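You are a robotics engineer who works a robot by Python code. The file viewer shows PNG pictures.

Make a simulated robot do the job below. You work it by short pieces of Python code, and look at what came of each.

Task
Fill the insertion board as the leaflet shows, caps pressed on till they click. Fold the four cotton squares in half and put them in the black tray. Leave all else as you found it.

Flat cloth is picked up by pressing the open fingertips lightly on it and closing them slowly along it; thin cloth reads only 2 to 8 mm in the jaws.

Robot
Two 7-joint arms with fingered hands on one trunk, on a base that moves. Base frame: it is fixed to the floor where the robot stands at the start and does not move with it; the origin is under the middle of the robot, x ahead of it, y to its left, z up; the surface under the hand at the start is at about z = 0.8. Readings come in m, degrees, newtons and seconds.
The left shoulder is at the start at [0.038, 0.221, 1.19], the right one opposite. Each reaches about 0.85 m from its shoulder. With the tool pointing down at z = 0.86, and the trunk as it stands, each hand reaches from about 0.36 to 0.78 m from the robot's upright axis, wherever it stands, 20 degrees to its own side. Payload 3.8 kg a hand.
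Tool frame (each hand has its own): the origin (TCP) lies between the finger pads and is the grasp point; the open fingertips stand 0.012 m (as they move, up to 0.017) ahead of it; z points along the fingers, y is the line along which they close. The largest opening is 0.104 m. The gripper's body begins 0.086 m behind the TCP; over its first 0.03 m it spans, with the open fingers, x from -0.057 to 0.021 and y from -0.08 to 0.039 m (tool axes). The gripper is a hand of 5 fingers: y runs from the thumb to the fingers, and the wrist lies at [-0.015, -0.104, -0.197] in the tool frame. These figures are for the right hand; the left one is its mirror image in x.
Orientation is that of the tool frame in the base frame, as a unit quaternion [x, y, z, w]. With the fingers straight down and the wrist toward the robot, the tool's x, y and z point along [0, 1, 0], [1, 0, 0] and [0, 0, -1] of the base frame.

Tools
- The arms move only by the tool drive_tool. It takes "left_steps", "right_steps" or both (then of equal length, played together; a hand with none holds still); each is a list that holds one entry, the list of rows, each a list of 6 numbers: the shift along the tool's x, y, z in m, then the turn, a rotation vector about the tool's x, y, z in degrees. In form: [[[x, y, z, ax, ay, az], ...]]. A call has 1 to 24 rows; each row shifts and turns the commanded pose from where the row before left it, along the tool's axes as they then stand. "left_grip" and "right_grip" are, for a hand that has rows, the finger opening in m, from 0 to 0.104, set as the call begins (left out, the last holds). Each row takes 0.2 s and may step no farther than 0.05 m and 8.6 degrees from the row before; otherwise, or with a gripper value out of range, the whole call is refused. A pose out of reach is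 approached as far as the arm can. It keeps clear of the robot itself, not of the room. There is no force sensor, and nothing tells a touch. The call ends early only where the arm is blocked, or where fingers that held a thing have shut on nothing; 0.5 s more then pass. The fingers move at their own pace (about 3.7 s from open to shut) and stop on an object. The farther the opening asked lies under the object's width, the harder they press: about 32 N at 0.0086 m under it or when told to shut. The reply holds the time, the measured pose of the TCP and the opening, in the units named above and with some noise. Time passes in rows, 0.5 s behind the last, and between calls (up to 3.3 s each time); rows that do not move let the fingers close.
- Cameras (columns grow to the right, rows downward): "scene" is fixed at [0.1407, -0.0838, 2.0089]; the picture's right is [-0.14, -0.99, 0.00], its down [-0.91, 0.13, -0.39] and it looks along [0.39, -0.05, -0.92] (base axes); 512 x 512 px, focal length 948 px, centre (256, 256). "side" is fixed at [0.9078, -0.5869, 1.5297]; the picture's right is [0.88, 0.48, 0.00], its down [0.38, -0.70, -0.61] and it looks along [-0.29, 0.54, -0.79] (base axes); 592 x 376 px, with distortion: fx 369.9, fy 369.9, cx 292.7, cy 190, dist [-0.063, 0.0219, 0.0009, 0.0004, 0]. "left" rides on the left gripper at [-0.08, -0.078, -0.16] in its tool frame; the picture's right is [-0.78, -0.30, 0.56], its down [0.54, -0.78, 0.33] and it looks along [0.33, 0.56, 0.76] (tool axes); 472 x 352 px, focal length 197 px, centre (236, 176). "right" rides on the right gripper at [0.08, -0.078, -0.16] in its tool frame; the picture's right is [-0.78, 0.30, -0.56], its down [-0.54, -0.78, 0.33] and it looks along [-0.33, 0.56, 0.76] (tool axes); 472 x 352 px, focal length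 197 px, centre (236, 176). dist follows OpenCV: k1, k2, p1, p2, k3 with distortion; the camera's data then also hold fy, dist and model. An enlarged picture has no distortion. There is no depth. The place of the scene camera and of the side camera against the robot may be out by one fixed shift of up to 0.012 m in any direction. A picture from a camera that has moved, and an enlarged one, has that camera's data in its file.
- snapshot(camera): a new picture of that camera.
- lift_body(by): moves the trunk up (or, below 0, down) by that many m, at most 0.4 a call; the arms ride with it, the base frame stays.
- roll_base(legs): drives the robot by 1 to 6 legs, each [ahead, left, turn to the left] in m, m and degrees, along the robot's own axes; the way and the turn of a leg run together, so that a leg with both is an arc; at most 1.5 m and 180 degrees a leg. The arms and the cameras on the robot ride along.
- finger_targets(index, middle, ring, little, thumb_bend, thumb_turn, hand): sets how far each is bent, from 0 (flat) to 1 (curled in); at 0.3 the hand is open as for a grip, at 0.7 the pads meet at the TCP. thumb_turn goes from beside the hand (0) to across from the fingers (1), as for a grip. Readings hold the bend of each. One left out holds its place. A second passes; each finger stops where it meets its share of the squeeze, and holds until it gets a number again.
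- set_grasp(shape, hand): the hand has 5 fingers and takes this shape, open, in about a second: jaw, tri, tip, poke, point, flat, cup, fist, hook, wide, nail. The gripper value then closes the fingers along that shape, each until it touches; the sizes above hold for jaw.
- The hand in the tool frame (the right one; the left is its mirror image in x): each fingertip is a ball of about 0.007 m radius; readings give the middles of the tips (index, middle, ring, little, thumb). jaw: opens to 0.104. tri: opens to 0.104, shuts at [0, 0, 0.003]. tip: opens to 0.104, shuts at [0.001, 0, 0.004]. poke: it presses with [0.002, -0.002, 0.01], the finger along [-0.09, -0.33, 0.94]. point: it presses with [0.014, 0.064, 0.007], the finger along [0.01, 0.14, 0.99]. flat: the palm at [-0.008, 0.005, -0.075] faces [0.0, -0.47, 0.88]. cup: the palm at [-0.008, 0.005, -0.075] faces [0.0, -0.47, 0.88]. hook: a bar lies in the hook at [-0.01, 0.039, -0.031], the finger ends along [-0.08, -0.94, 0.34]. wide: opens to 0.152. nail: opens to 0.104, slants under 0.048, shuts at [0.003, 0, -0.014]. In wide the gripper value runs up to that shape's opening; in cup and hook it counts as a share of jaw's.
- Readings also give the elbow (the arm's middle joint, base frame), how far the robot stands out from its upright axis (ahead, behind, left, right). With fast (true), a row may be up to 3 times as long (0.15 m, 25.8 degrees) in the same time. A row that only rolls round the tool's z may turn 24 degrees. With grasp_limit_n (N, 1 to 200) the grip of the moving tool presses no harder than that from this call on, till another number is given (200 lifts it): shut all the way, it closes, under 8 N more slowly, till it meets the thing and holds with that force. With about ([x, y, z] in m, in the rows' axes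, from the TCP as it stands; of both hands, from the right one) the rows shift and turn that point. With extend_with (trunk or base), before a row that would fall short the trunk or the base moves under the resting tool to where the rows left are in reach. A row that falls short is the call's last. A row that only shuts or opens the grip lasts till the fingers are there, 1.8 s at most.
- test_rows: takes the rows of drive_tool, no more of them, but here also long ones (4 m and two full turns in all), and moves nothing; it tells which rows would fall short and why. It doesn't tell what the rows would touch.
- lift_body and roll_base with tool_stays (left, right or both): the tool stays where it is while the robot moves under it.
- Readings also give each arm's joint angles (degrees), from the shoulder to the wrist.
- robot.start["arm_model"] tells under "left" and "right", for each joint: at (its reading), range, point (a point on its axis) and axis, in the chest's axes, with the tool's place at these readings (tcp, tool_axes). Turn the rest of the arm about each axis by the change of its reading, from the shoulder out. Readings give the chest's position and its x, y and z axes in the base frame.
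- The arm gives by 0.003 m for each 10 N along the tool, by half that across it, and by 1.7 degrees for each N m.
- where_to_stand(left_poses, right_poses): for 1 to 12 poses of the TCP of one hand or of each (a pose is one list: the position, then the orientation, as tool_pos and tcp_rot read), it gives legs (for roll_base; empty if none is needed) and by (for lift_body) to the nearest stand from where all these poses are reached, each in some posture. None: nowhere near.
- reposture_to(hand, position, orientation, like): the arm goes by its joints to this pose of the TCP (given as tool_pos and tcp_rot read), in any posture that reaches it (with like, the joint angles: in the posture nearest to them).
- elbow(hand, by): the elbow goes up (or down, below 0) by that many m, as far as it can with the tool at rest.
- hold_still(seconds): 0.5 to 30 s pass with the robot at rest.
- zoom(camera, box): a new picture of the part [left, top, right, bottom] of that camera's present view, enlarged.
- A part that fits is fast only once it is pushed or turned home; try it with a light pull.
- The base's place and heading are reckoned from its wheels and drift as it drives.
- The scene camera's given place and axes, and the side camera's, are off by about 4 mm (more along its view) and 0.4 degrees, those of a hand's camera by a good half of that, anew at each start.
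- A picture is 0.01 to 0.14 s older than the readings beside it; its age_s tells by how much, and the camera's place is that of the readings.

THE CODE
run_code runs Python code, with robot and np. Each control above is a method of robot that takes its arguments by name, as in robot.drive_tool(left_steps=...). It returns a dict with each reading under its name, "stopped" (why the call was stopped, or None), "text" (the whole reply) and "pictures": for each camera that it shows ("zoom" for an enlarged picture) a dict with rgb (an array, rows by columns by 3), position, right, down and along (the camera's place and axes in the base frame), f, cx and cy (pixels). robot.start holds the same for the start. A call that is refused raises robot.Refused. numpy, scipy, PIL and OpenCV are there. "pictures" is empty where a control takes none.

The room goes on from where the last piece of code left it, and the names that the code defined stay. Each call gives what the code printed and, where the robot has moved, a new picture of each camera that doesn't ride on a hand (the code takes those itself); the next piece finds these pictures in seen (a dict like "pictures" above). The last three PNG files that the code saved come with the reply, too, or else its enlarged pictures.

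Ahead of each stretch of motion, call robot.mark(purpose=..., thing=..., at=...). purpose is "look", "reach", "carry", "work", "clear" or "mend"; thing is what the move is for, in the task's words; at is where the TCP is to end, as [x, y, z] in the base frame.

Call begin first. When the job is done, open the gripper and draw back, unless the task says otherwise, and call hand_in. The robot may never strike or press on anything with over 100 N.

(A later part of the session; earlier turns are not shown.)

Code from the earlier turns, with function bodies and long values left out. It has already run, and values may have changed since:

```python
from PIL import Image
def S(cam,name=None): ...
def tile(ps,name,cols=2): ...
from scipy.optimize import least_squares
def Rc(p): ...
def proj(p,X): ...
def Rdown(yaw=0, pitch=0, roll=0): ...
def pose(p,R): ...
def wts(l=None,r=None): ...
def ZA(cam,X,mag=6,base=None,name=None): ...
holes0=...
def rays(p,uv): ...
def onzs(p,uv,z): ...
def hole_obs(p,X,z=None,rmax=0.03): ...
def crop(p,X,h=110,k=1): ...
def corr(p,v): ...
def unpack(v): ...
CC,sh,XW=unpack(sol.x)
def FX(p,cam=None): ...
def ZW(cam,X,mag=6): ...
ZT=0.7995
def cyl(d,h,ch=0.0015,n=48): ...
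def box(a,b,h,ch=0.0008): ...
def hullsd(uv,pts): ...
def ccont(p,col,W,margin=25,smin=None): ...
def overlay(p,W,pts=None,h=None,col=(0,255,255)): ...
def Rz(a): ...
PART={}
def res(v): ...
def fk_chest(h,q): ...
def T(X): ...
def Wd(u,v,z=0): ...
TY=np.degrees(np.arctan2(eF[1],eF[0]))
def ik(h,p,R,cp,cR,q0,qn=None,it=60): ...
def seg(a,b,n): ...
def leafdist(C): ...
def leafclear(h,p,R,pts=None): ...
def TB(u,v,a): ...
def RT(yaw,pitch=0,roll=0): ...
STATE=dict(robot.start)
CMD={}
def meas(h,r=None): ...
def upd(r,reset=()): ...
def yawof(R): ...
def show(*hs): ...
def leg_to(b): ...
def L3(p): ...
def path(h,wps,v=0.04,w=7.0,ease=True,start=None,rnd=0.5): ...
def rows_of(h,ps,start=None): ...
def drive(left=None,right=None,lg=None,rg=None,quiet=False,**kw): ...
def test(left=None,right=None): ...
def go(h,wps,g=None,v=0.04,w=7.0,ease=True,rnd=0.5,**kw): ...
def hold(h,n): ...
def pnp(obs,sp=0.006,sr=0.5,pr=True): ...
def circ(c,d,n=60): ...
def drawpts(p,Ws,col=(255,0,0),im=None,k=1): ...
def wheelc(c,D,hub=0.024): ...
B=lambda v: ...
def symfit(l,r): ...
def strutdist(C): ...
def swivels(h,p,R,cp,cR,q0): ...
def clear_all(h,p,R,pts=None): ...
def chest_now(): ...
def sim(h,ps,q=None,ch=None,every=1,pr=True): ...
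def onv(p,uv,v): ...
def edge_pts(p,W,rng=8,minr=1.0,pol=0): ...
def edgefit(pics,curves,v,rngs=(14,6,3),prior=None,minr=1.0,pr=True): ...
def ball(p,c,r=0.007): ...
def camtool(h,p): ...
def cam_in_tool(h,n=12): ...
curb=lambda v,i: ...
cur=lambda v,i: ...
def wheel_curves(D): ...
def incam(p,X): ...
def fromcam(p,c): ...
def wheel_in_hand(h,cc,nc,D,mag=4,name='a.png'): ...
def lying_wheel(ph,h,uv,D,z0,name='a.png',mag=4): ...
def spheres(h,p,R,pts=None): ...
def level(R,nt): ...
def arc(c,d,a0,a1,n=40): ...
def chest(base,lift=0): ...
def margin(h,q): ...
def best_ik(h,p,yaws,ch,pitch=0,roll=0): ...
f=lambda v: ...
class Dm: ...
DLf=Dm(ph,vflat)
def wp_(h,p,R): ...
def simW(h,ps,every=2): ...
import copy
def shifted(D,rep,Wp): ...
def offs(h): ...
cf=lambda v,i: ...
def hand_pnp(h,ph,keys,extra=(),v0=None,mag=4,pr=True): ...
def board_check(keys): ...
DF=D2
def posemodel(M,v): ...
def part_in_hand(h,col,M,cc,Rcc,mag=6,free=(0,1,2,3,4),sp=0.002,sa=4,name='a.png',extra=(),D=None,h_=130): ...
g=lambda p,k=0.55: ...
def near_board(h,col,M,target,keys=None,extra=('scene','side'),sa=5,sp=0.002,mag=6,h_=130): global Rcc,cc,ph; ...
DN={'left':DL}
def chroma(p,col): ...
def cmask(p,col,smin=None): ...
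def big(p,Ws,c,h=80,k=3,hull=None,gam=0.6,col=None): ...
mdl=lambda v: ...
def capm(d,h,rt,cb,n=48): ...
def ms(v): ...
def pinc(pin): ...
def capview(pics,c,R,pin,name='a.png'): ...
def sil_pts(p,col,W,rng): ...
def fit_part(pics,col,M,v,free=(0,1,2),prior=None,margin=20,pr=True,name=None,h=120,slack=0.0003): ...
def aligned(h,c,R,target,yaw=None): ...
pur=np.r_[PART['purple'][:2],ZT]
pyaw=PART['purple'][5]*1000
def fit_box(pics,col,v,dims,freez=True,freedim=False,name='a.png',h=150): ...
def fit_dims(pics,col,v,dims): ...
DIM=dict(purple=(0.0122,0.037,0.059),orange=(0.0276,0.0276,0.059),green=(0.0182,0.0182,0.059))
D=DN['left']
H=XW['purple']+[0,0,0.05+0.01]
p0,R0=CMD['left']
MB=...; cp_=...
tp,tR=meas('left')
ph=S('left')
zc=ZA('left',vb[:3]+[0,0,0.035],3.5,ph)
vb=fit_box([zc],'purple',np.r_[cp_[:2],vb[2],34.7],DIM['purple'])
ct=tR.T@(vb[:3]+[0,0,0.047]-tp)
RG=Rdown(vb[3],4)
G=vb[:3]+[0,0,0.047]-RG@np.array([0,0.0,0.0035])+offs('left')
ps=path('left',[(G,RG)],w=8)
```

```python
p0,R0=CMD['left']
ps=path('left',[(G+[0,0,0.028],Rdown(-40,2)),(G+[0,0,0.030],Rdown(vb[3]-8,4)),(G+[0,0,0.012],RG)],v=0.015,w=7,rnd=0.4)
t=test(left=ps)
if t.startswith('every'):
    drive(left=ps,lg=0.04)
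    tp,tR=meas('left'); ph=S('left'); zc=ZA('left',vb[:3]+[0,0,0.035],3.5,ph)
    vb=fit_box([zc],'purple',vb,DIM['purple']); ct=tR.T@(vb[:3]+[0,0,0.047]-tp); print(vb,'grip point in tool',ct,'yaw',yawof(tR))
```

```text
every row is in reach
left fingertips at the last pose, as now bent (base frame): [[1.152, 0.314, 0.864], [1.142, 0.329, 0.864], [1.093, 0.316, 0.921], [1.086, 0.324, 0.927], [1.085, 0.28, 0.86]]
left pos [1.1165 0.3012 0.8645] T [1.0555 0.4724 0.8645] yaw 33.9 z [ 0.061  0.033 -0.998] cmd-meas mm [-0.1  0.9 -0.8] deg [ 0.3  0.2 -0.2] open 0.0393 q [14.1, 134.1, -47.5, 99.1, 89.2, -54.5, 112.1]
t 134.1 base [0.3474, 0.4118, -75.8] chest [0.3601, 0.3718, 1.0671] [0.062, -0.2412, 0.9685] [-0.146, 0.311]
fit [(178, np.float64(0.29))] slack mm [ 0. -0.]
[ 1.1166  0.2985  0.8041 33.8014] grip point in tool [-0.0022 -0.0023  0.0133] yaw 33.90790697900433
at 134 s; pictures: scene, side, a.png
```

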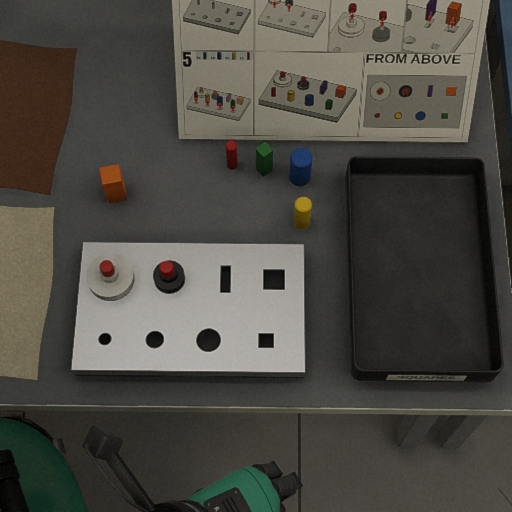

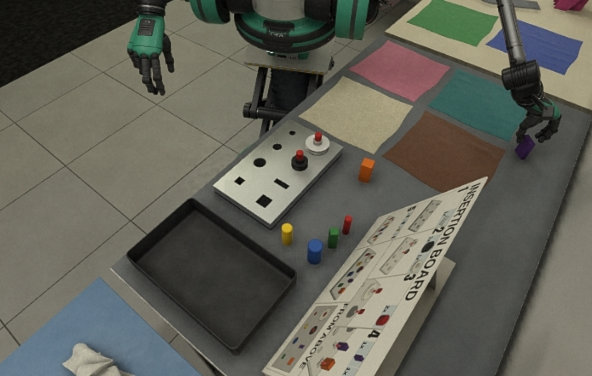

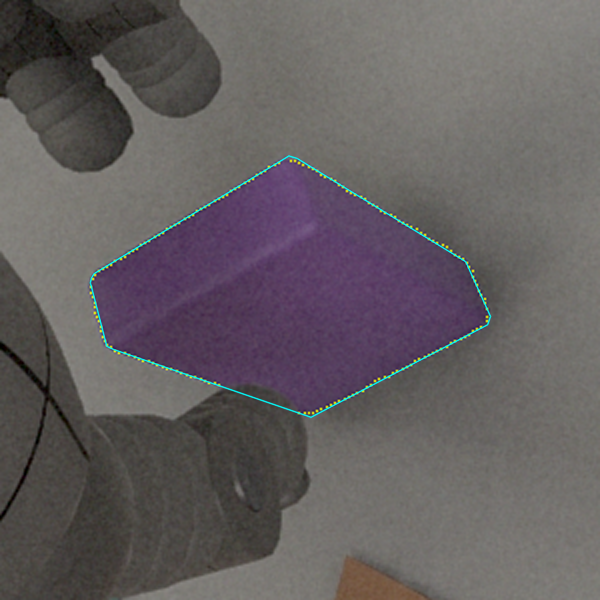

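```python
p0,R0=CMD['left']; G=p0+R0@(ct-[0,-0.0005,0.0035])
drive(left=[(p0+(G-p0)*0.6,R0),(G,R0)],lg=0.028,quiet=True)
drive(left=hold('left',1),lg=0.006,grasp_limit_n=22); print(STATE['left_fingertips'])
ph=S('left'); cc=incam(ph,vb[:3]); Rcc=Rc(ph)@Rz(vb[3])
cc,Rcc,cp_,cR_,ph=part_in_hand('left','purple',MB['purple'],cc,Rcc,mag=3.5,free=range(6),sp=0.002,sa=3,h_=170)
```

```text
left pos [1.1165 0.2992 0.8556] T [1.0558 0.4705 0.8556] yaw 33.6 z [ 0.062  0.035 -0.997] cmd-meas mm [ 0.2  0.4 -1.8] deg [0.2 0.2 0.1] open 0.0105 q [13.1, 133.1, -47.1, 98.9, 88.2, -54.1, 113.3]
t 136.5 base [0.3473, 0.4118, -75.8] chest [0.36, 0.3717, 1.067] [0.0619, -0.2413, 0.9685] [-0.146, 0.311]
[[-0.0076, 0.0112, 0.0034], [0.0086, 0.0107, 0.0025], [0.0241, -0.0072, -0.0603], [0.0356, -0.008, -0.0659], [0.0008, -0.0104, 0.0021]]
fit [(154, np.float64(0.19))] slack mm [0. 0.]
part [1.1159 0.2978 0.8043] axis [0.015 0.015 1.   ] yaw 35.9 shift mm [-0.7 -0.7  0.3]
at 136 s; pictures: scene, side, a.png
```

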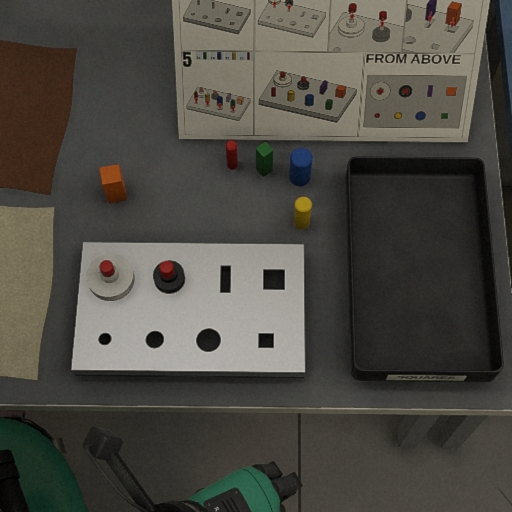

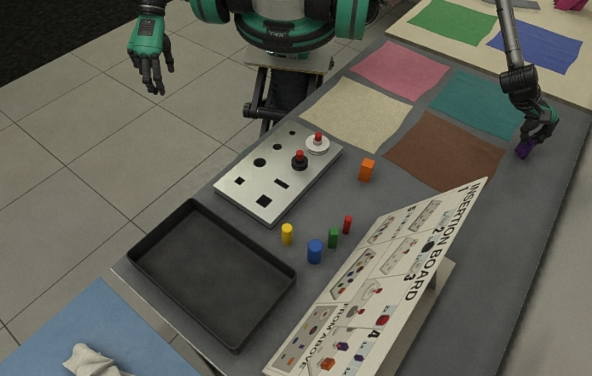

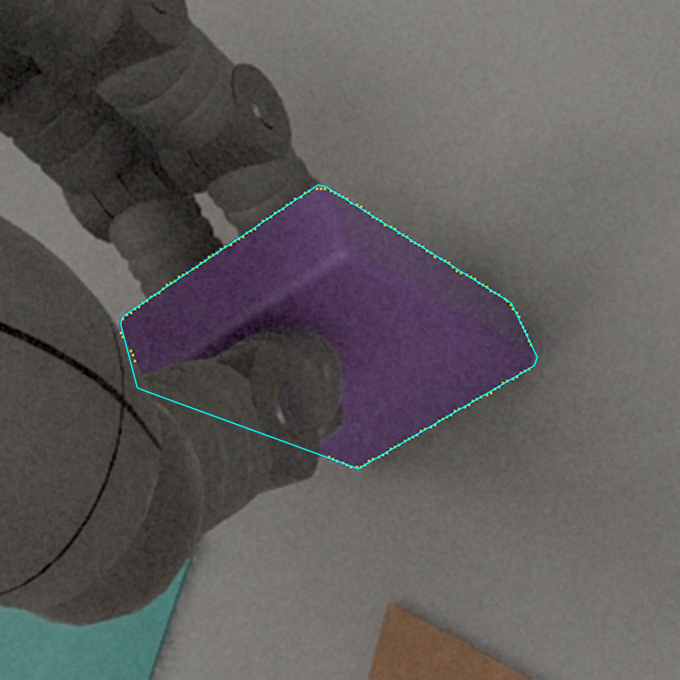

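```python
BY=np.degrees(np.arctan2(*(XW['b_fl']-XW['b_nl'])[1::-1])); print('board yaw',BY,np.degrees(np.arctan2(*(XW['b_fl']-XW['b_fr'])[1::-1]))-90)
BY=np.degrees(np.arctan2(*(XW['red']-XW['green'])[1::-1]))-90; print(BY)
def in_tool(h,cc,Rcc):
    ph=S(h); tp,tR=meas(h); return tR.T@(fromcam(ph,cc)-tp), tR.T@Rc(ph).T@Rcc
def pose_for(ct,Rt,target,yaw):
    "world tool pose that puts the part's base on target, upright, with its x axis at yaw"
    R=Rz(yaw)@Rt.T; return target-R@ct,R
ct,Rt=in_tool('left',cc,Rcc); D=DN['left']
H,RP=pose_for(ct,Rt,XW['purple']+[0,0,0.010],BY-90); print(yawof(RP)-TY)
p0,R0=CMD['left']
ps=[(p0+[0,0,0.006],R0)]
ps+=path('left',[(p0+[0,0,0.05],R0),wp_('left',Wd(0.89,0.30,0.94),RT(-25,3)),wp_('left',Wd(0.74,0.05,0.94),RT(-80,3)),(D.rep(H+Wd(0.02,0,0.03)),D.repR(RP)),(D.rep(H),D.repR(RP))],v=0.04,w=7.5,start=ps[0])
print(len(ps)); simW('left',ps,3); t=test(left=ps[:24])
```

```text
board yaw -8.876228872153353 -8.913437941343687
-8.894016561262546
-92.11145165439547
23
0 [1.065 0.489 0.859] e 0.000 leaf 0.272(0) strut 0.359(0) wall 0.087 low 0.083 [ 13. 133. -47.  99.  89. -55. 112.] elb [0.74 0.55 1.24]
3 [1.033 0.454 0.91 ] e 0.000 leaf 0.237(0) strut 0.328(0) wall 0.113 low 0.133 [ 22. 142. -47. 109.  89. -52. 104.] elb [0.7  0.57 1.28]
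6 [0.976 0.393 0.922] e 0.000 leaf 0.225(0) strut 0.307(0) wall 0.164 low 0.145 [ 32. 145. -45. 123.  82. -47.  95.] elb [0.67 0.6  1.28]
9 [0.92  0.332 0.934] e 0.000 leaf 0.230(9) strut 0.318(9) wall 0.224 low 0.156 [ 39. 145. -40. 131.  82. -43.  81.] elb [0.66 0.63 1.27]
12 [0.861 0.252 0.94 ] e 0.000 leaf 0.139(9) strut 0.225(9) wall 0.285 low 0.162 [ 38. 139. -30. 133.  85. -39.  68.] elb [0.68 0.62 1.26]
15 [0.8   0.151 0.94 ] e 0.000 leaf 0.105(9) strut 0.156(9) wall 0.342 low 0.162 [ 20. 129.  -7. 128.  87. -39.  56.] elb [0.74 0.57 1.24]
18 [0.734 0.053 0.937] e 0.000 leaf 0.137(10) strut 0.151(10) wall 0.396 low 0.160 [ -7. 131.  20. 117.  97. -33.  38.] elb [0.76 0.48 1.23]
21 [ 0.642 -0.006  0.904] e 0.000 leaf 0.206(10) strut 0.213(10) wall 0.420 low 0.128 [-21. 145.  29. 114.  93. -21.  44.] elb [0.73 0.4  1.24]
22 [ 0.632 -0.006  0.889] e 0.000 leaf 0.207(10) strut 0.214(10) wall 0.417 low 0.113 [-23. 145.  31. 115.  85. -22.  52.] elb [0.74 0.39 1.24]
every row is in reach
left fingertips at the last pose, as now bent (base frame): [[0.589, -0.117, 0.888], [0.606, -0.121, 0.888], [0.626, -0.101, 0.95], [0.638, -0.103, 0.955], [0.602, -0.098, 0.887]]
at 136 s; pictures: scene, side
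```

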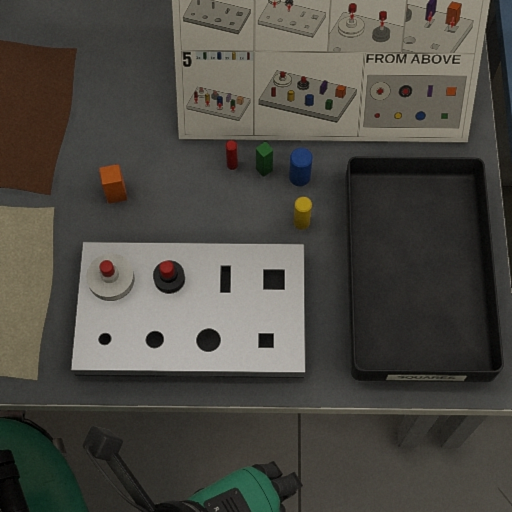

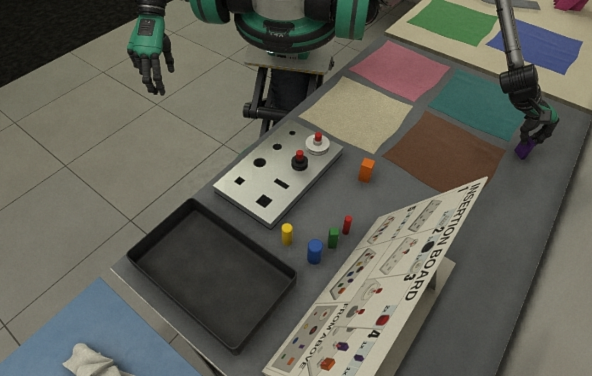

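```python
robot.mark(purpose='carry',thing='purple block',at=L3(D.rep(H-[0,0,0.033])))
drive(left=ps); print(STATE['left_fingertips'],T(STATE['left_elbow']))
def near_board(h,col,M,target,keys=None,extra=('scene','side'),sa=5,sp=0.003,mag=6,h_=130,free=(0,1,2,3,4)):
    global cc,Rcc,ph
    ph=S(h); o,vp=hand_pnp(h,ph,keys or list(holes0),v0=DN[h].v(ph),pr=False); DN[h]=Dm(ph,vp); print('holes used',len(o),'corr',(vp[:3]*1000).round(1),np.degrees(vp[3:]).round(2))
    cc,Rcc,c,R,ph=part_in_hand(h,col,M,cc,Rcc,extra=extra,D=DN[h],sp=sp,sa=sa,mag=mag,h_=h_,free=free)
    yw=(np.degrees(np.arctan2(R[1,0],R[0,0]))-BY+45)%90-45
    print('base off target mm',((c-target)*1000).round(2),'tilt deg',np.degrees(R[:2,2]).round(1),'yaw off %.1f'%yw)
    return c,R,yw
for i in range(2): c,R,yw=near_board('left','purple',MB['purple'],XW['purple'],mag=3.5,h_=150,free=range(6))
Image.fromarray(ph['rgb']).save('b.png')
```

```text
left pos [ 0.5996 -0.1077  0.8889] T [ 0.6091 -0.0124  0.8889] yaw -102.6 z [-0.02  -0.09  -0.996] cmd-meas mm [-0.   0.3  0.6] deg [ 0.1  0.1 -0.2] open 0.0105 q [-32.8, 135.4, 43.6, 114.7, 79.1, -32.7, 49.1]
t 141.6 base [0.3473, 0.4118, -75.8] chest [0.3602, 0.3714, 1.0664] [0.0621, -0.242, 0.9683] [-0.146, 0.311]
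[[-0.0085, 0.0121, 0.0028], [0.0086, 0.0107, 0.0025], [0.0252, -0.0053, -0.0658], [0.0371, -0.0062, -0.0702], [0.0008, -0.0104, 0.0021]] [0.7606 0.388  1.1921]
holes used 3 corr [20.2  0.5 -0.2] [-0.07 -0.02  2.05]
fit [(157, np.float64(0.5)), (123, np.float64(0.31)), (77, np.float64(0.19))] slack mm [ 0.3   0.55 -0.14  0.62  0.33  1.43]
part [ 0.6232 -0.1061  0.838 ] axis [-0.005  0.018  1.   ] yaw -98.7 shift mm [-0.  -1.2  0.2]
base off target mm [ 2.28 -2.12  9.33] tilt deg [-0.3  1. ] yaw off 0.2
holes used 3 corr [20.2  0.4 -0.3] [-0.07 -0.02  2.05]
fit [(160, np.float64(0.46)), (130, np.float64(0.32)), (79, np.float64(0.19))] slack mm [ 0.22  0.4  -0.22  0.58  0.3   1.17]
part [ 0.6231 -0.1061  0.8377] axis [-0.002  0.015  1.   ] yaw -98.6 shift mm [-0.1  0.  -0.3]
base off target mm [ 2.23 -2.09  8.98] tilt deg [-0.1  0.9] yaw off 0.3
at 142 s; pictures: scene, side, a.png, b.png
```

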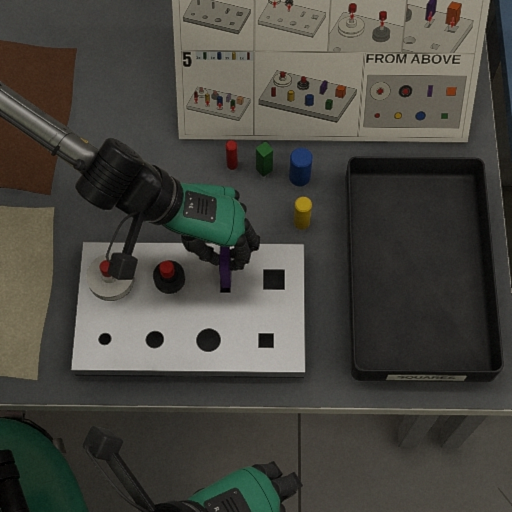

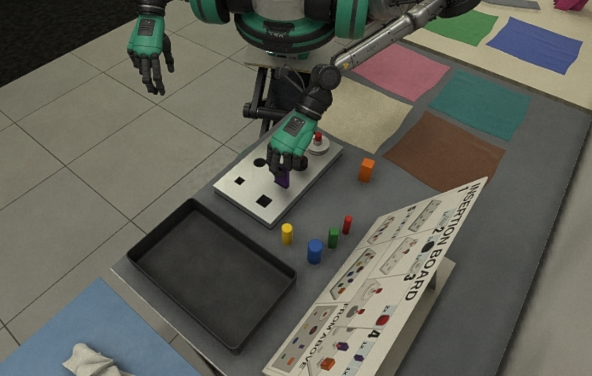

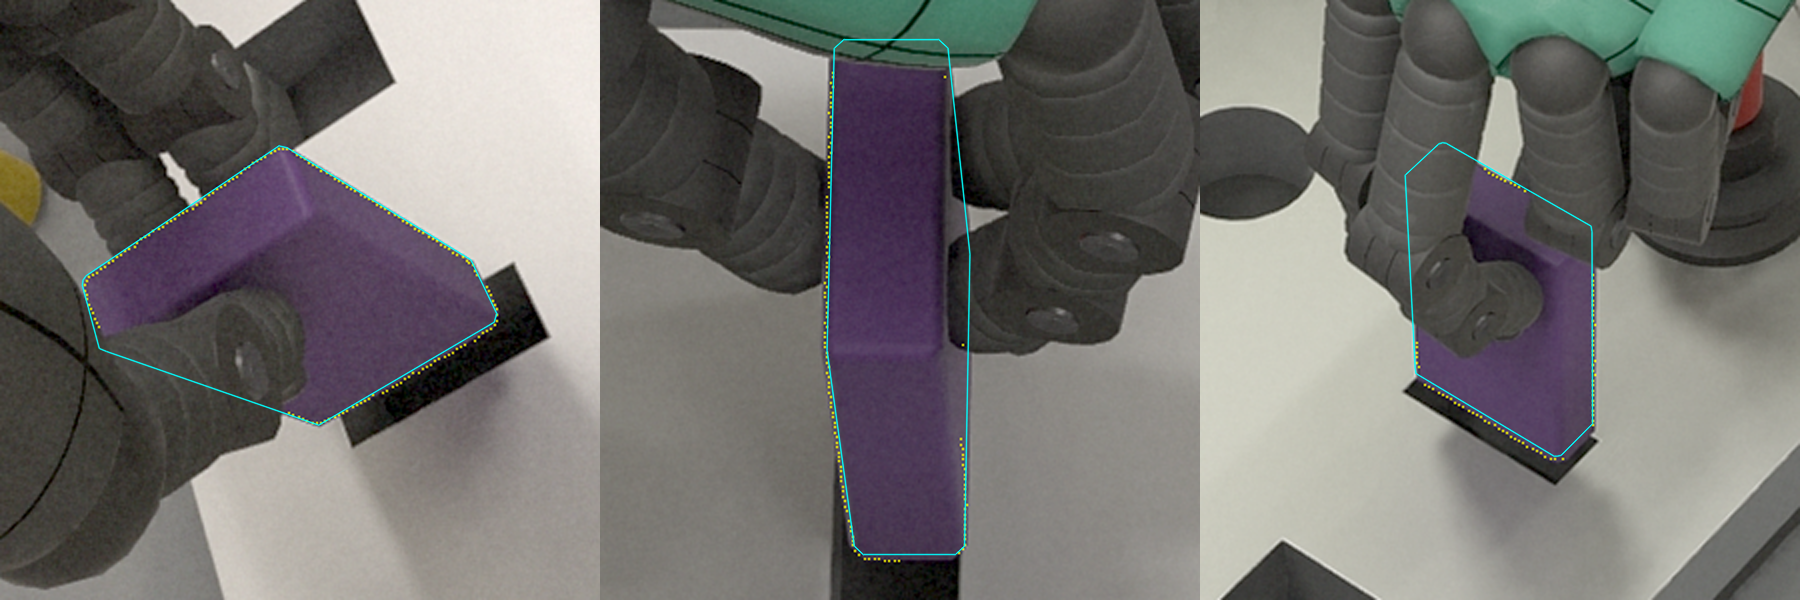

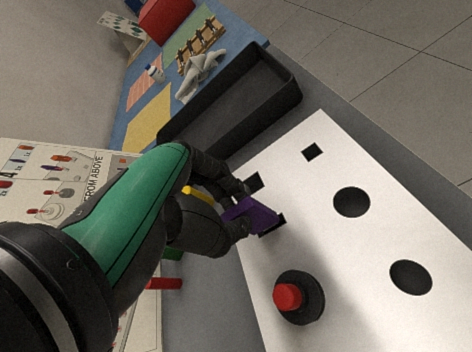

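```python
def fit_part(pics,col,M,v,free=(0,1,2),prior=None,margin=20,pr=True,name=None,h=120,slack=0.0002):
    v=np.array(v,float); free=list(free); k=len(pics); nf=len(free); o=np.zeros(2*k+1)
    def full(x): w=v.copy(); w[free]=x[:nf]; return w
    for rng,sc_ in ((margin,4),(7,1.5),(3.5,0.7),(2.5,0.5)):
        pts=[sil_pts(p,col,posemodel(M*(1+o[-1]*10),v),rng) for p in pics]
        pxm=[p['f']/np.linalg.norm(v[:3]-p['position']) for p in pics]
        def f(x):
            w=full(x); W=posemodel(M*(1+x[-1]*10),w); oo=x[nf:-1].reshape(-1,2)
            r=np.concatenate([hullsd(proj(p,W)+oo[i]*pxm[i],q)[0] if len(q) else [] for i,(p,q) in enumerate(zip(pics,pts))])/sc_
            r=np.where(r<0,-np.sqrt(np.log1p(r*r)),np.sqrt(2*(np.sqrt(1+r*r)-1)))
            return np.r_[r*0.35,oo.ravel()/(slack if k>1 else 1e-6),x[-1]*10/(0.012 if k>1 else 1e-5),prior(w) if prior else []]
        s=least_squares(f,np.r_[v[free],o],x_scale=0.001); v=full(s.x); o=s.x[nf:]
    W=posemodel(M*(1+o[-1]*10),v)
    if pr: print('fit',[(len(q),float(np.median(np.abs(hullsd(proj(p,W)+o[2*i:2*i+2]*pxm[i],q)[0])).round(2)) if len(q) else 0) for i,(p,q) in enumerate(zip(pics,pts))],'slack mm',(o[:-1]*1000).round(2),'scale %.3f'%(1+o[-1]*10))
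    if name:
        ims=[]
        for p,q in zip(pics,pts):
            im=p['rgb'].copy()
            for e in q: im[int(e[1]),int(e[0])]=(255,255,0)
            ims.append(big(dict(p,rgb=im),[],W.mean(0),h=h,k=2 if h<125 else 1.5,hull=W))
        tile(ims,name,len(pics))
    return v
for i in range(2): c,R,yw=near_board('left','purple',MB['purple'],XW['purple'],mag=3.5,h_=150,free=range(6))
```

```text
holes used 3 corr [20.2  0.4 -0.3] [-0.07 -0.02  2.05]
fit [(153, 0.45), (129, 0.33), (88, 0.18)] slack mm [-0.13  0.09 -0.09  0.12 -0.1   0.07] scale 1.015
part [ 0.6233 -0.1062  0.8362] axis [0.002 0.017 0.999] yaw -98.8 shift mm [ 0.2 -0.1 -1.5]
base off target mm [ 2.43 -2.19  7.5 ] tilt deg [0.1 1. ] yaw off 0.0
holes used 3 corr [20.2  0.4 -0.2] [-0.06 -0.02  2.05]
fit [(158, 0.42), (132, 0.27), (88, 0.15)] slack mm [-0.21  0.09 -0.16  0.17 -0.13  0.1 ] scale 1.016
part [ 0.6234 -0.1061  0.8361] axis [0.    0.015 0.999] yaw -98.7 shift mm [ 0.   0.  -0.1]
base off target mm [ 2.47 -2.15  7.45] tilt deg [0.  0.9] yaw off 0.2
at 142 s; pictures: a.png
```

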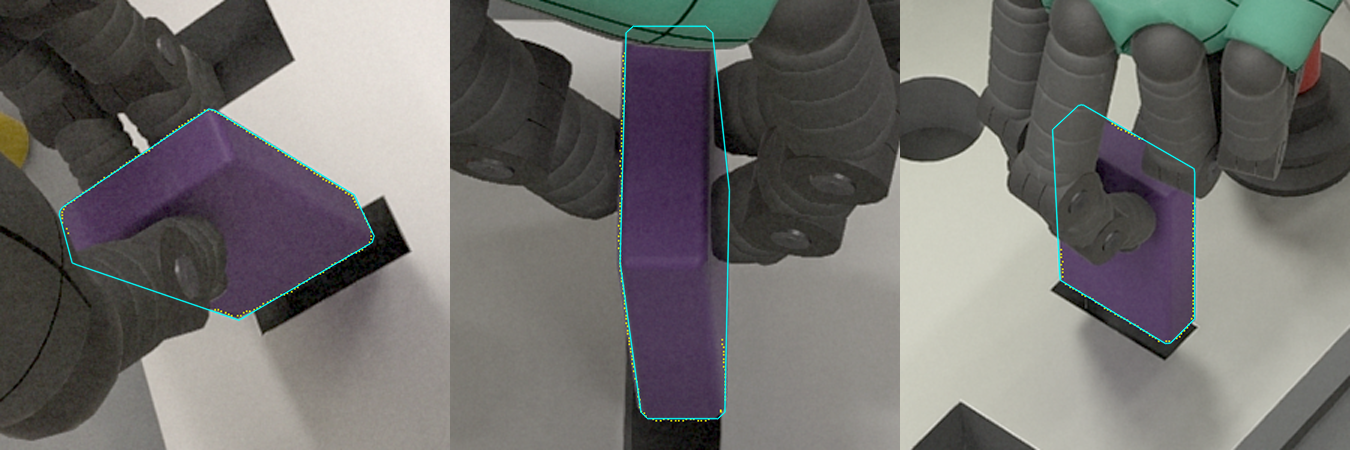

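```python
DIM=dict(purple=(0.0124,0.0376,0.06),orange=(0.0276,0.0276,0.06),green=(0.0184,0.0184,0.06)); MB={k:box(*d,0.0011) for k,d in DIM.items()}
def enter(h,c,R,yw,target,deep=0.005):
    pA_,RA=aligned(h,c,R,target+[0,0,0.004],yaw=-yw if yw is not None else None)
    return drive(**{h:[(pA_-[0,0,z],RA) for z in(0,0.002,0.005,0.004+deep)]})
enter('left',c,R,yw,XW['purple'])
c,R,yw=near_board('left','purple',MB['purple'],XW['purple'],mag=3.5,h_=150,free=range(6))
```

```text
left pos [ 0.5972 -0.1061  0.8766] T [ 0.6064 -0.0112  0.8766] yaw -103.2 z [-0.018 -0.072 -0.997] cmd-meas mm [-0.1  0.1  0.4] deg [-0.1  0.2  0.2] open 0.0105 q [-34.0, 136.2, 43.2, 114.4, 78.8, -32.0, 49.3]
t 142.6 base [0.3473, 0.4118, -75.8] chest [0.3603, 0.3713, 1.0664] [0.0622, -0.2421, 0.9683] [-0.146, 0.311]
holes used 3 corr [20.4  0.4 -0.3] [-0.09 -0.01  2.05]
fit [(134, 0.43), (117, 0.33), (74, 0.21)] slack mm [-0.11  0.15  0.02  0.08 -0.11 -0.02] scale 0.990
part [ 0.6209 -0.1034  0.8251] axis [ 0.002 -0.002  0.999] yaw -99.1 shift mm [-0.4  0.3  1.2]
base off target mm [-0.04  0.58 -3.62] tilt deg [ 0.1 -0.1] yaw off -0.2
at 143 s; pictures: scene, side, a.png
```

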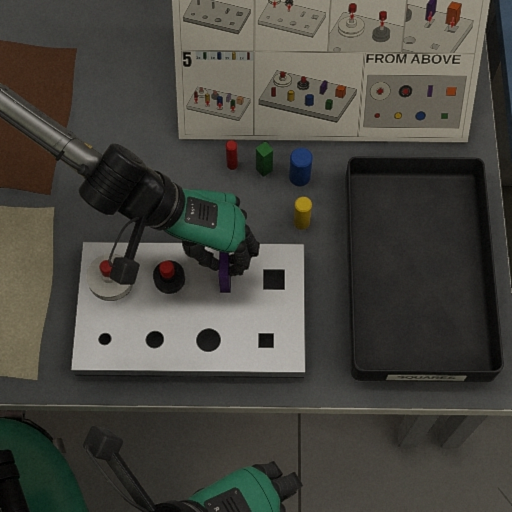

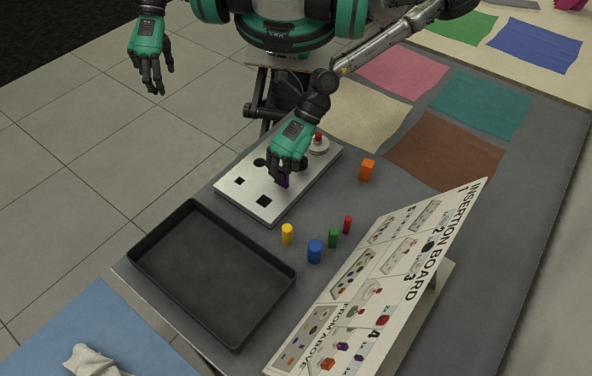

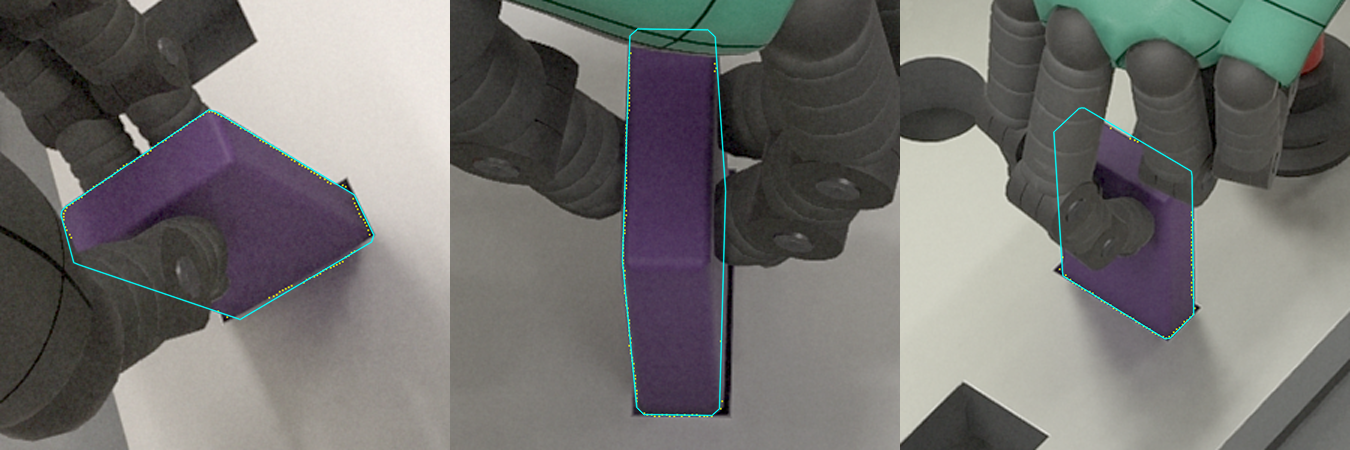

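```python
p0,R0=CMD['left']; A=p0+[0,-0.0004,0]
drive(left=[(A-[0,0,z],R0) for z in(0.006,0.012,0.017,0.020)])
print('moved',(p0-meas('left')[0])*1000)
tile([ZW('scene',XW['purple'],5),ZW('side',XW['purple'],6)],'a.png')
```

```text
left pos [ 0.5969 -0.1072  0.8594] T [ 0.6063 -0.0123  0.8594] yaw -103.3 z [-0.017 -0.074 -0.997] cmd-meas mm [ 0.2  0.8 -2.4] deg [0.1 0.3 0.3] open 0.0108 q [-38.7, 135.0, 45.7, 114.2, 73.6, -32.8, 51.4]
t 143.7 base [0.3474, 0.4118, -75.8] chest [0.3599, 0.3719, 1.0663] [0.0618, -0.2416, 0.9684] [-0.146, 0.311]
moved [ 0.2494  1.2497 17.6255]
at 144 s; pictures: scene, side, a.png
```

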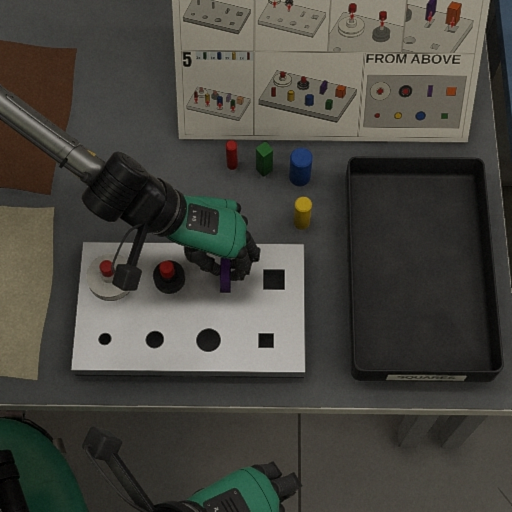

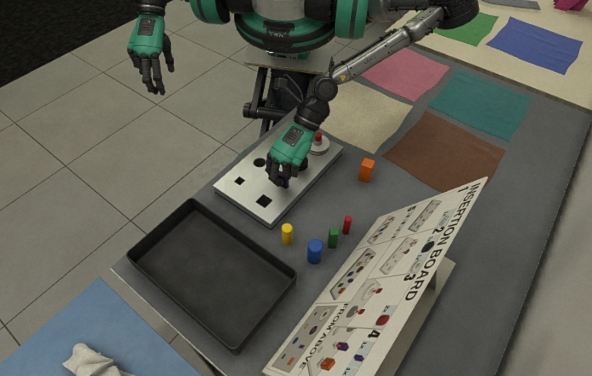

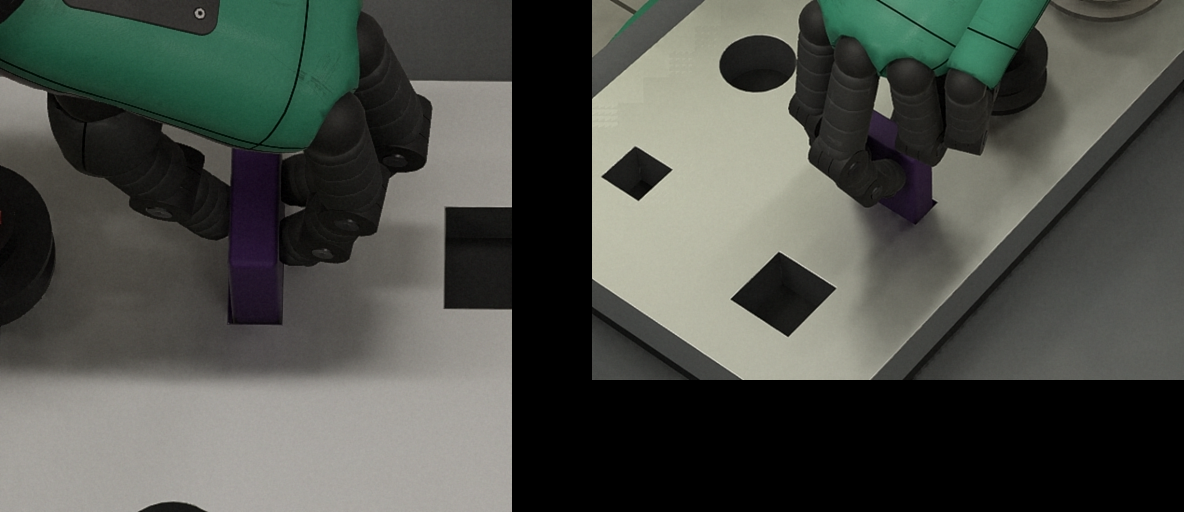

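```python
p0,R0=CMD['left']
robot.mark(purpose='clear',thing='purple block',at=L3(p0+[0,0,0.045]))
drive(left=[(p0+[0,0,0.0025],R0)],lg=0.032,quiet=True); print(STATE['left_opening'])
D=DN['left']; org=np.r_[PART['orange'][:2],ZT]; oyaw=PART['orange'][5]*1000
Dz=copy.copy(DLf); p0,R0=CMD['left']; RC=Rdown(oyaw-90,3)
robot.mark(purpose='reach',thing='orange block',at=L3(DLf.rep(org+[0,0,0.05])))
ps=path('left',[(p0+[0,0,0.055],R0),(DLf.rep(org+Wd(-0.04,-0.04,0.11)),DLf.repR(RC)),(DLf.rep(org+[0,0,0.084]),DLf.repR(RC))],v=0.04)
simW('left',ps,3); t=test(left=ps+[(DLf.rep(org+[0,0,0.05]),DLf.repR(RC))])
def hover_box(h,col,guess,yaw,mag=3.2):
    tp,tR=meas(h); ph=S(h); zc=ZA(h,guess+[0,0,0.035],mag,ph)
    vb=fit_box([zc],col,np.r_[guess,yaw],DIM[col],h=170); ct=tR.T@(vb[:3]+[0,0,0.047]-tp); print(vb,'vs guess mm',((vb[:3]-guess)*1000).round(1),'grip point in tool',ct,'hand yaw',yawof(tR))
    return vb,zc
if t.startswith('every') and STATE['left_opening']>0.028:
    drive(left=ps,lg=0.046)
    vb,zc=hover_box('left','orange',DLf.rep(org),oyaw-1.6)
    pp=[ZW('scene',XW['purple']+[0,0,0.02],5),ZW('side',XW['purple']+[0,0,0.02],6)]
    Mtop=box(0.0124,0.0376,0.036,0.0011)@Rz(BY-90).T
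    tile([big(p,[],XW['purple']+[0,0,0.02],h=130,k=1.5,hull=MB['purple']@Rz(BY-90).T+XW['purple']-[0,0,0.022]) for p in pp],'b.png')
```

```text
0.0153
0 [ 0.629 -0.006  0.882] e 0.000 leaf 0.205(10) strut 0.213(10) wall 0.378 low 0.105 [-36. 134.  46. 114.  79. -35.  48.] elb [0.78 0.4  1.18]
3 [0.687 0.064 0.911] e 0.000 leaf 0.166(10) strut 0.181(10) wall 0.356 low 0.134 [-23. 117.  40. 124.  80. -45.  45.] elb [0.8  0.49 1.16]
6 [0.76  0.145 0.891] e 0.000 leaf 0.105(10) strut 0.167(9) wall 0.356 low 0.113 [-12.  87.  33. 131.  72. -61.  31.] elb [0.8  0.58 1.04]
7 [0.771 0.155 0.883] e 0.000 leaf 0.100(10) strut 0.164(9) wall 0.362 low 0.106 [-12.  81.  33. 131.  71. -63.  26.] elb [0.79 0.59 1.02]
every row is in reach
left fingertips at the last pose, as now bent (base frame): [[0.758, 0.01, 0.849], [0.775, 0.012, 0.848], [0.79, 0.035, 0.916], [0.802, 0.036, 0.92], [0.764, 0.039, 0.848]]
at 145 s; pictures: scene, side
```

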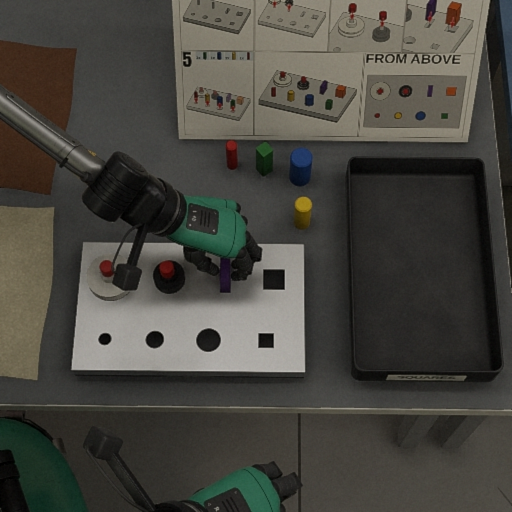

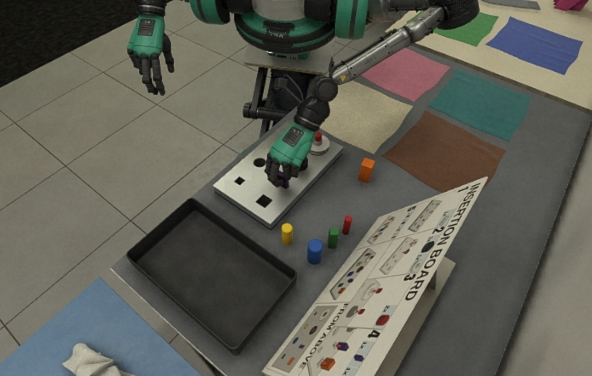

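```python
ps=[(p0+[0,0,0.006],R0)]
ps+=path('left',[(p0+[0,0,0.06],R0),(DLf.rep(org+Wd(-0.04,-0.04,0.115)),DLf.repR(RC)),(DLf.rep(org+[0,0,0.084]),DLf.repR(RC))],v=0.04,start=ps[0])
drive(left=ps,lg=0.046)
vb,zc=hover_box('left','orange',DLf.rep(org),oyaw-1.6)
pp=[ZW('scene',XW['purple']+[0,0,0.02],5),ZW('side',XW['purple']+[0,0,0.02],6)]
tile([big(p,[],XW['purple']+[0,0,0.02],h=130,k=1.5,hull=MB['purple']@Rz(BY-90).T+XW['purple']-[0,0,0.022]) for p in pp],'b.png')
```

```text
left pos [0.7658 0.026  0.8844] T [0.7523 0.1457 0.8844] yaw -88.1 z [ 0.001 -0.052 -0.999] cmd-meas mm [ 0.1 -0.  -0.5] deg [-0.  -0.1  0.2] open 0.0462 q [-14.3, 81.7, 35.1, 130.5, 71.5, -62.9, 26.4]
t 147.0 base [0.3473, 0.4117, -75.8] chest [0.3597, 0.3715, 1.0674] [0.0617, -0.2408, 0.9686] [-0.146, 0.311]
fit [(163, 0.41)] slack mm [-0.  0.] scale 1.000
[0.7653 0.025  0.7986 1.6439] vs guess mm [-0.7 -1.  -1.3] grip point in tool [-0.0005 -0.0011  0.0388] hand yaw -88.05081411190143
at 147 s; pictures: scene, side, a.png, b.png
```

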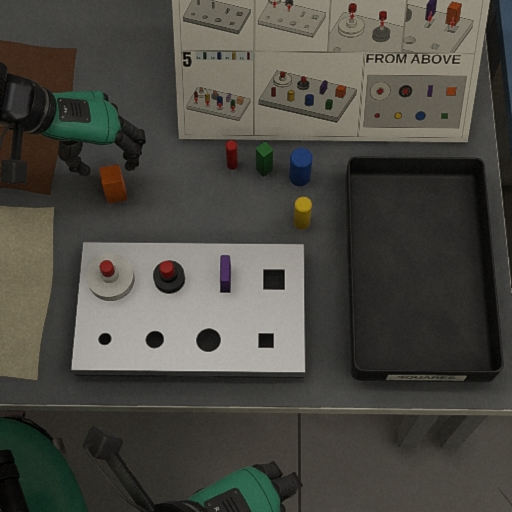

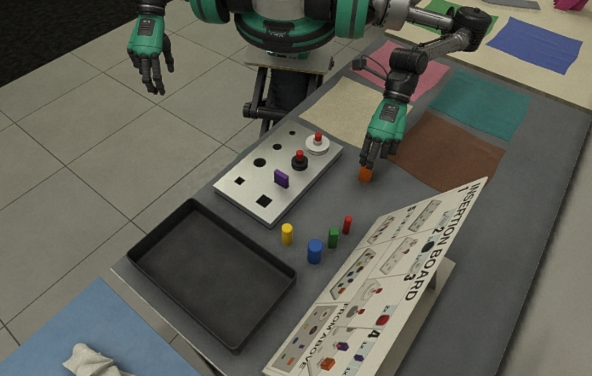

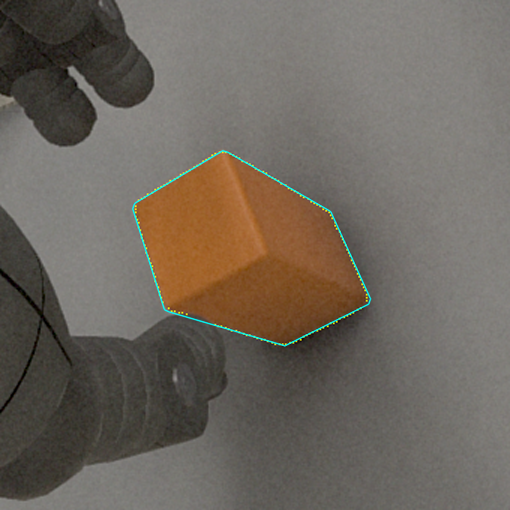

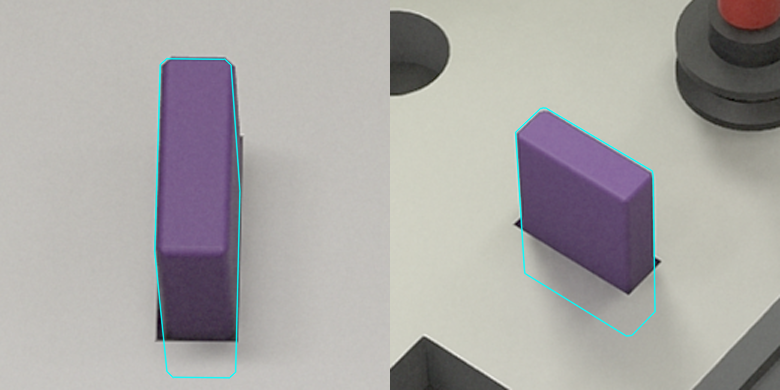

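```python
def grasp_upright(h,col,M,base,Rpart,RG,width,gz=0.047,y0=-0.0005,x0=0.0,open_=None,lim=22,mag=3.2,free=range(6),under=0.0065):
    global cc,Rcc,ph
    p0,R0=CMD[h]; G=base+[0,0,gz]-RG@np.array([x0,y0,0.0035])+offs(h)
    kw={'lg' if h=='left' else 'rg':open_}
    drive(**{h:path(h,[(G+[0,0,min(0.022,(p0[2]-G[2])*0.6)],RG),(G,RG)],v=0.016)},**kw,quiet=True)
    drive(**{h:hold(h,1),('lg' if h=='left' else 'rg'):width-under},grasp_limit_n=lim); print(STATE[h+'_fingertips'])
    ph=S(h); cc=incam(ph,base); Rcc=Rc(ph)@Rpart
    cc,Rcc,c,R,ph=part_in_hand(h,col,M,cc,Rcc,mag=mag,free=free,sp=0.002,sa=3,h_=170)
    return c,R
base=vb[:3]+[-0.0003,0.0003,0.0008]
c,R=grasp_upright('left','orange',MB['orange'],base,Rz(vb[3]),Rdown(vb[3]-90,3),0.0276)
```

```text
left pos [0.7648 0.0246 0.8502] T [0.7515 0.1441 0.8502] yaw -88.5 z [ 0.003 -0.05  -0.999] cmd-meas mm [ 0.3  0.4 -0.7] deg [-0.1  0.1  0.2] open 0.0222 q [-16.6, 81.3, 30.9, 130.3, 67.0, -58.1, 26.9]
t 149.7 base [0.3474, 0.4118, -75.8] chest [0.36, 0.3713, 1.0671] [0.062, -0.2413, 0.9685] [-0.146, 0.311]
[[-0.0074, 0.0182, 0.0039], [0.0088, 0.0185, 0.0048], [0.025, -0.0073, -0.0593], [0.0355, -0.0083, -0.0666], [-0.0008, -0.0184, 0.0029]]
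fit [(160, 0.19)] slack mm [-0. -0.] scale 1.000
part [0.7657 0.0246 0.7995] axis [-0.009  0.003  1.   ] yaw 2.5 shift mm [ 0.8 -0.7  0. ]
at 150 s; pictures: scene, side, a.png
```

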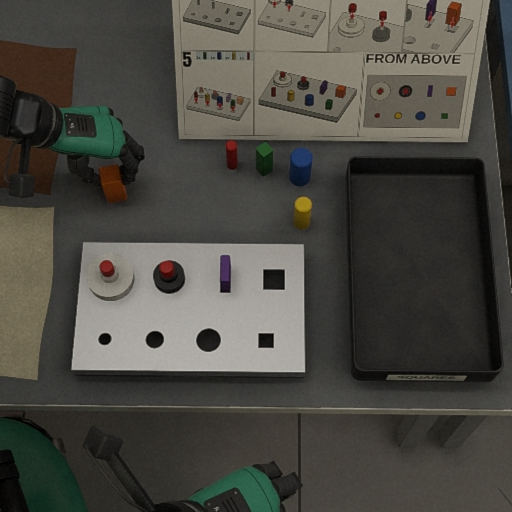

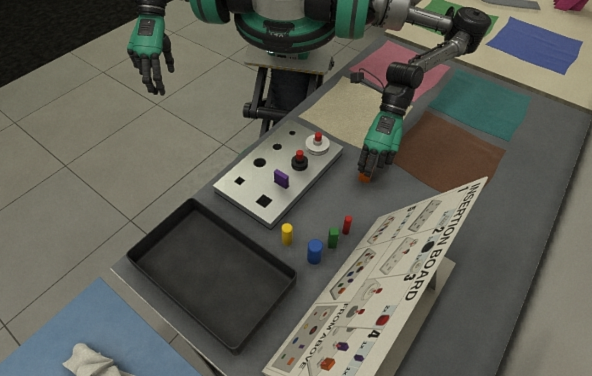

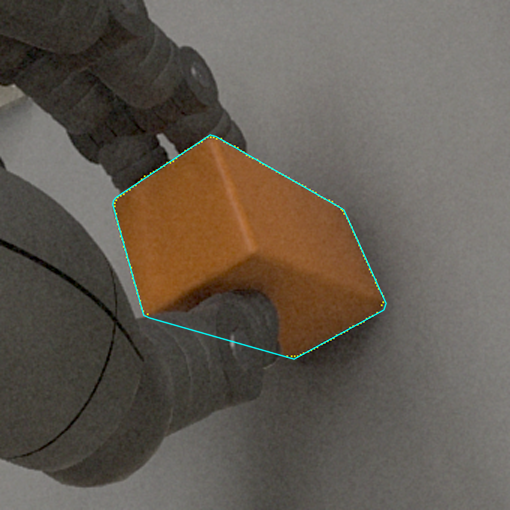

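```python
ct,Rt=in_tool('left',cc,Rcc); D=DN['left']
H,RP=pose_for(ct,Rt,XW['orange']+[0,0,0.009],BY); print(yawof(RP)-TY)
p0,R0=CMD['left']
ps=[(p0+[0,0,0.006],R0)]
ps+=path('left',[(p0+[0,0,0.075],R0),wp_('left',Wd(0.70,-0.02,0.94),RT(-88,3)),(D.rep(H+Wd(0.012,0,0.035)),D.repR(RP)),(D.rep(H),D.repR(RP))],v=0.035,start=ps[0])
simW('left',ps,3); t=test(left=ps+[(D.rep(H-[0,0,0.033]),D.repR(RP))])
robot.mark(purpose='carry',thing='orange block',at=L3(D.rep(H-[0,0,0.031])))
if t.startswith('every'):
    drive(left=ps); print(STATE['left_fingertips'],T(STATE['left_elbow']))
    for i in range(2): c,R,yw=near_board('left','orange',MB['orange'],XW['orange'],mag=3.2,h_=150,free=range(6))
```

```text
-90.85724734151898
0 [0.77  0.154 0.855] e 0.000 leaf 0.089(10) strut 0.154(9) wall 0.364 low 0.077 [-16.  81.  32. 130.  68. -59.  27.] elb [0.79 0.6  1.02]
3 [0.76  0.129 0.926] e 0.000 leaf 0.115(10) strut 0.167(10) wall 0.352 low 0.148 [-11.  94.  35. 127.  80. -60.  29.] elb [0.8  0.57 1.08]
6 [0.724 0.04  0.935] e 0.000 leaf 0.146(10) strut 0.156(10) wall 0.363 low 0.157 [-22. 121.  39. 114.  92. -43.  32.] elb [0.79 0.47 1.18]
9 [ 0.674 -0.042  0.933] e 0.000 leaf 0.190(10) strut 0.204(10) wall 0.392 low 0.155 [-33. 139.  47. 100. 100. -38.  30.] elb [0.76 0.38 1.2 ]
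12 [ 0.628 -0.071  0.888] e 0.000 leaf 0.209(10) strut 0.231(10) wall 0.401 low 0.110 [-44. 145.  53.  97.  90. -36.  39.] elb [0.75 0.34 1.18]
every row is in reach
left fingertips at the last pose, as now bent (base frame): [[0.572, -0.187, 0.852], [0.589, -0.19, 0.852], [0.61, -0.167, 0.915], [0.622, -0.168, 0.921], [0.588, -0.152, 0.852]]
left pos [ 0.5832 -0.1713  0.888 ] T [ 0.6028 -0.0778  0.888 ] yaw -101.9 z [-0.018 -0.038 -0.999] cmd-meas mm [0.7 1.1 0.5] deg [-0.2 -0.   0. ] open 0.0228 q [-45.3, 144.1, 55.5, 97.2, 88.8, -38.2, 38.7]
t 152.8 base [0.3474, 0.4118, -75.8] chest [0.3603, 0.3706, 1.0654] [0.0626, -0.2436, 0.9679] [-0.146, 0.311]
[[-0.009, 0.0184, 0.0042], [0.0088, 0.0185, 0.0048], [0.0249, -0.0042, -0.0657], [0.0369, -0.0053, -0.0712], [0.0006, -0.0212, 0.0032]] [0.7448 0.3287 1.1672]
holes used 2 corr [23.  -0.7 -0.4] [ 0.02 -0.04  2.14]
fit [(158, 0.36), (255, 0.36), (64, 0.43)] slack mm [ 0.01 -0.02 -0.04 -0.06 -0.01 -0.04] scale 1.006
part [ 0.6095 -0.1686  0.837 ] axis [0.009 0.014 1.   ] yaw -9.9 shift mm [-0.9  0.6  0. ]
base off target mm [-1.28 -0.3   8.29] tilt deg [0.5 0.8] yaw off -1.1
holes used 2 corr [23.  -0.7 -0.4] [ 0.02 -0.04  2.14]
fit [(156, 0.32), (245, 0.36), (64, 0.37)] slack mm [-0.01 -0.04 -0.1  -0.07 -0.03 -0.01] scale 1.005
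part [ 0.6095 -0.1685  0.8371] axis [0.01  0.013 1.   ] yaw -9.7 shift mm [-0.1  0.1  0. ]
base off target mm [-1.35 -0.23  8.35] tilt deg [0.6 0.8] yaw off -0.8
at 153 s; pictures: scene, side, a.png
```

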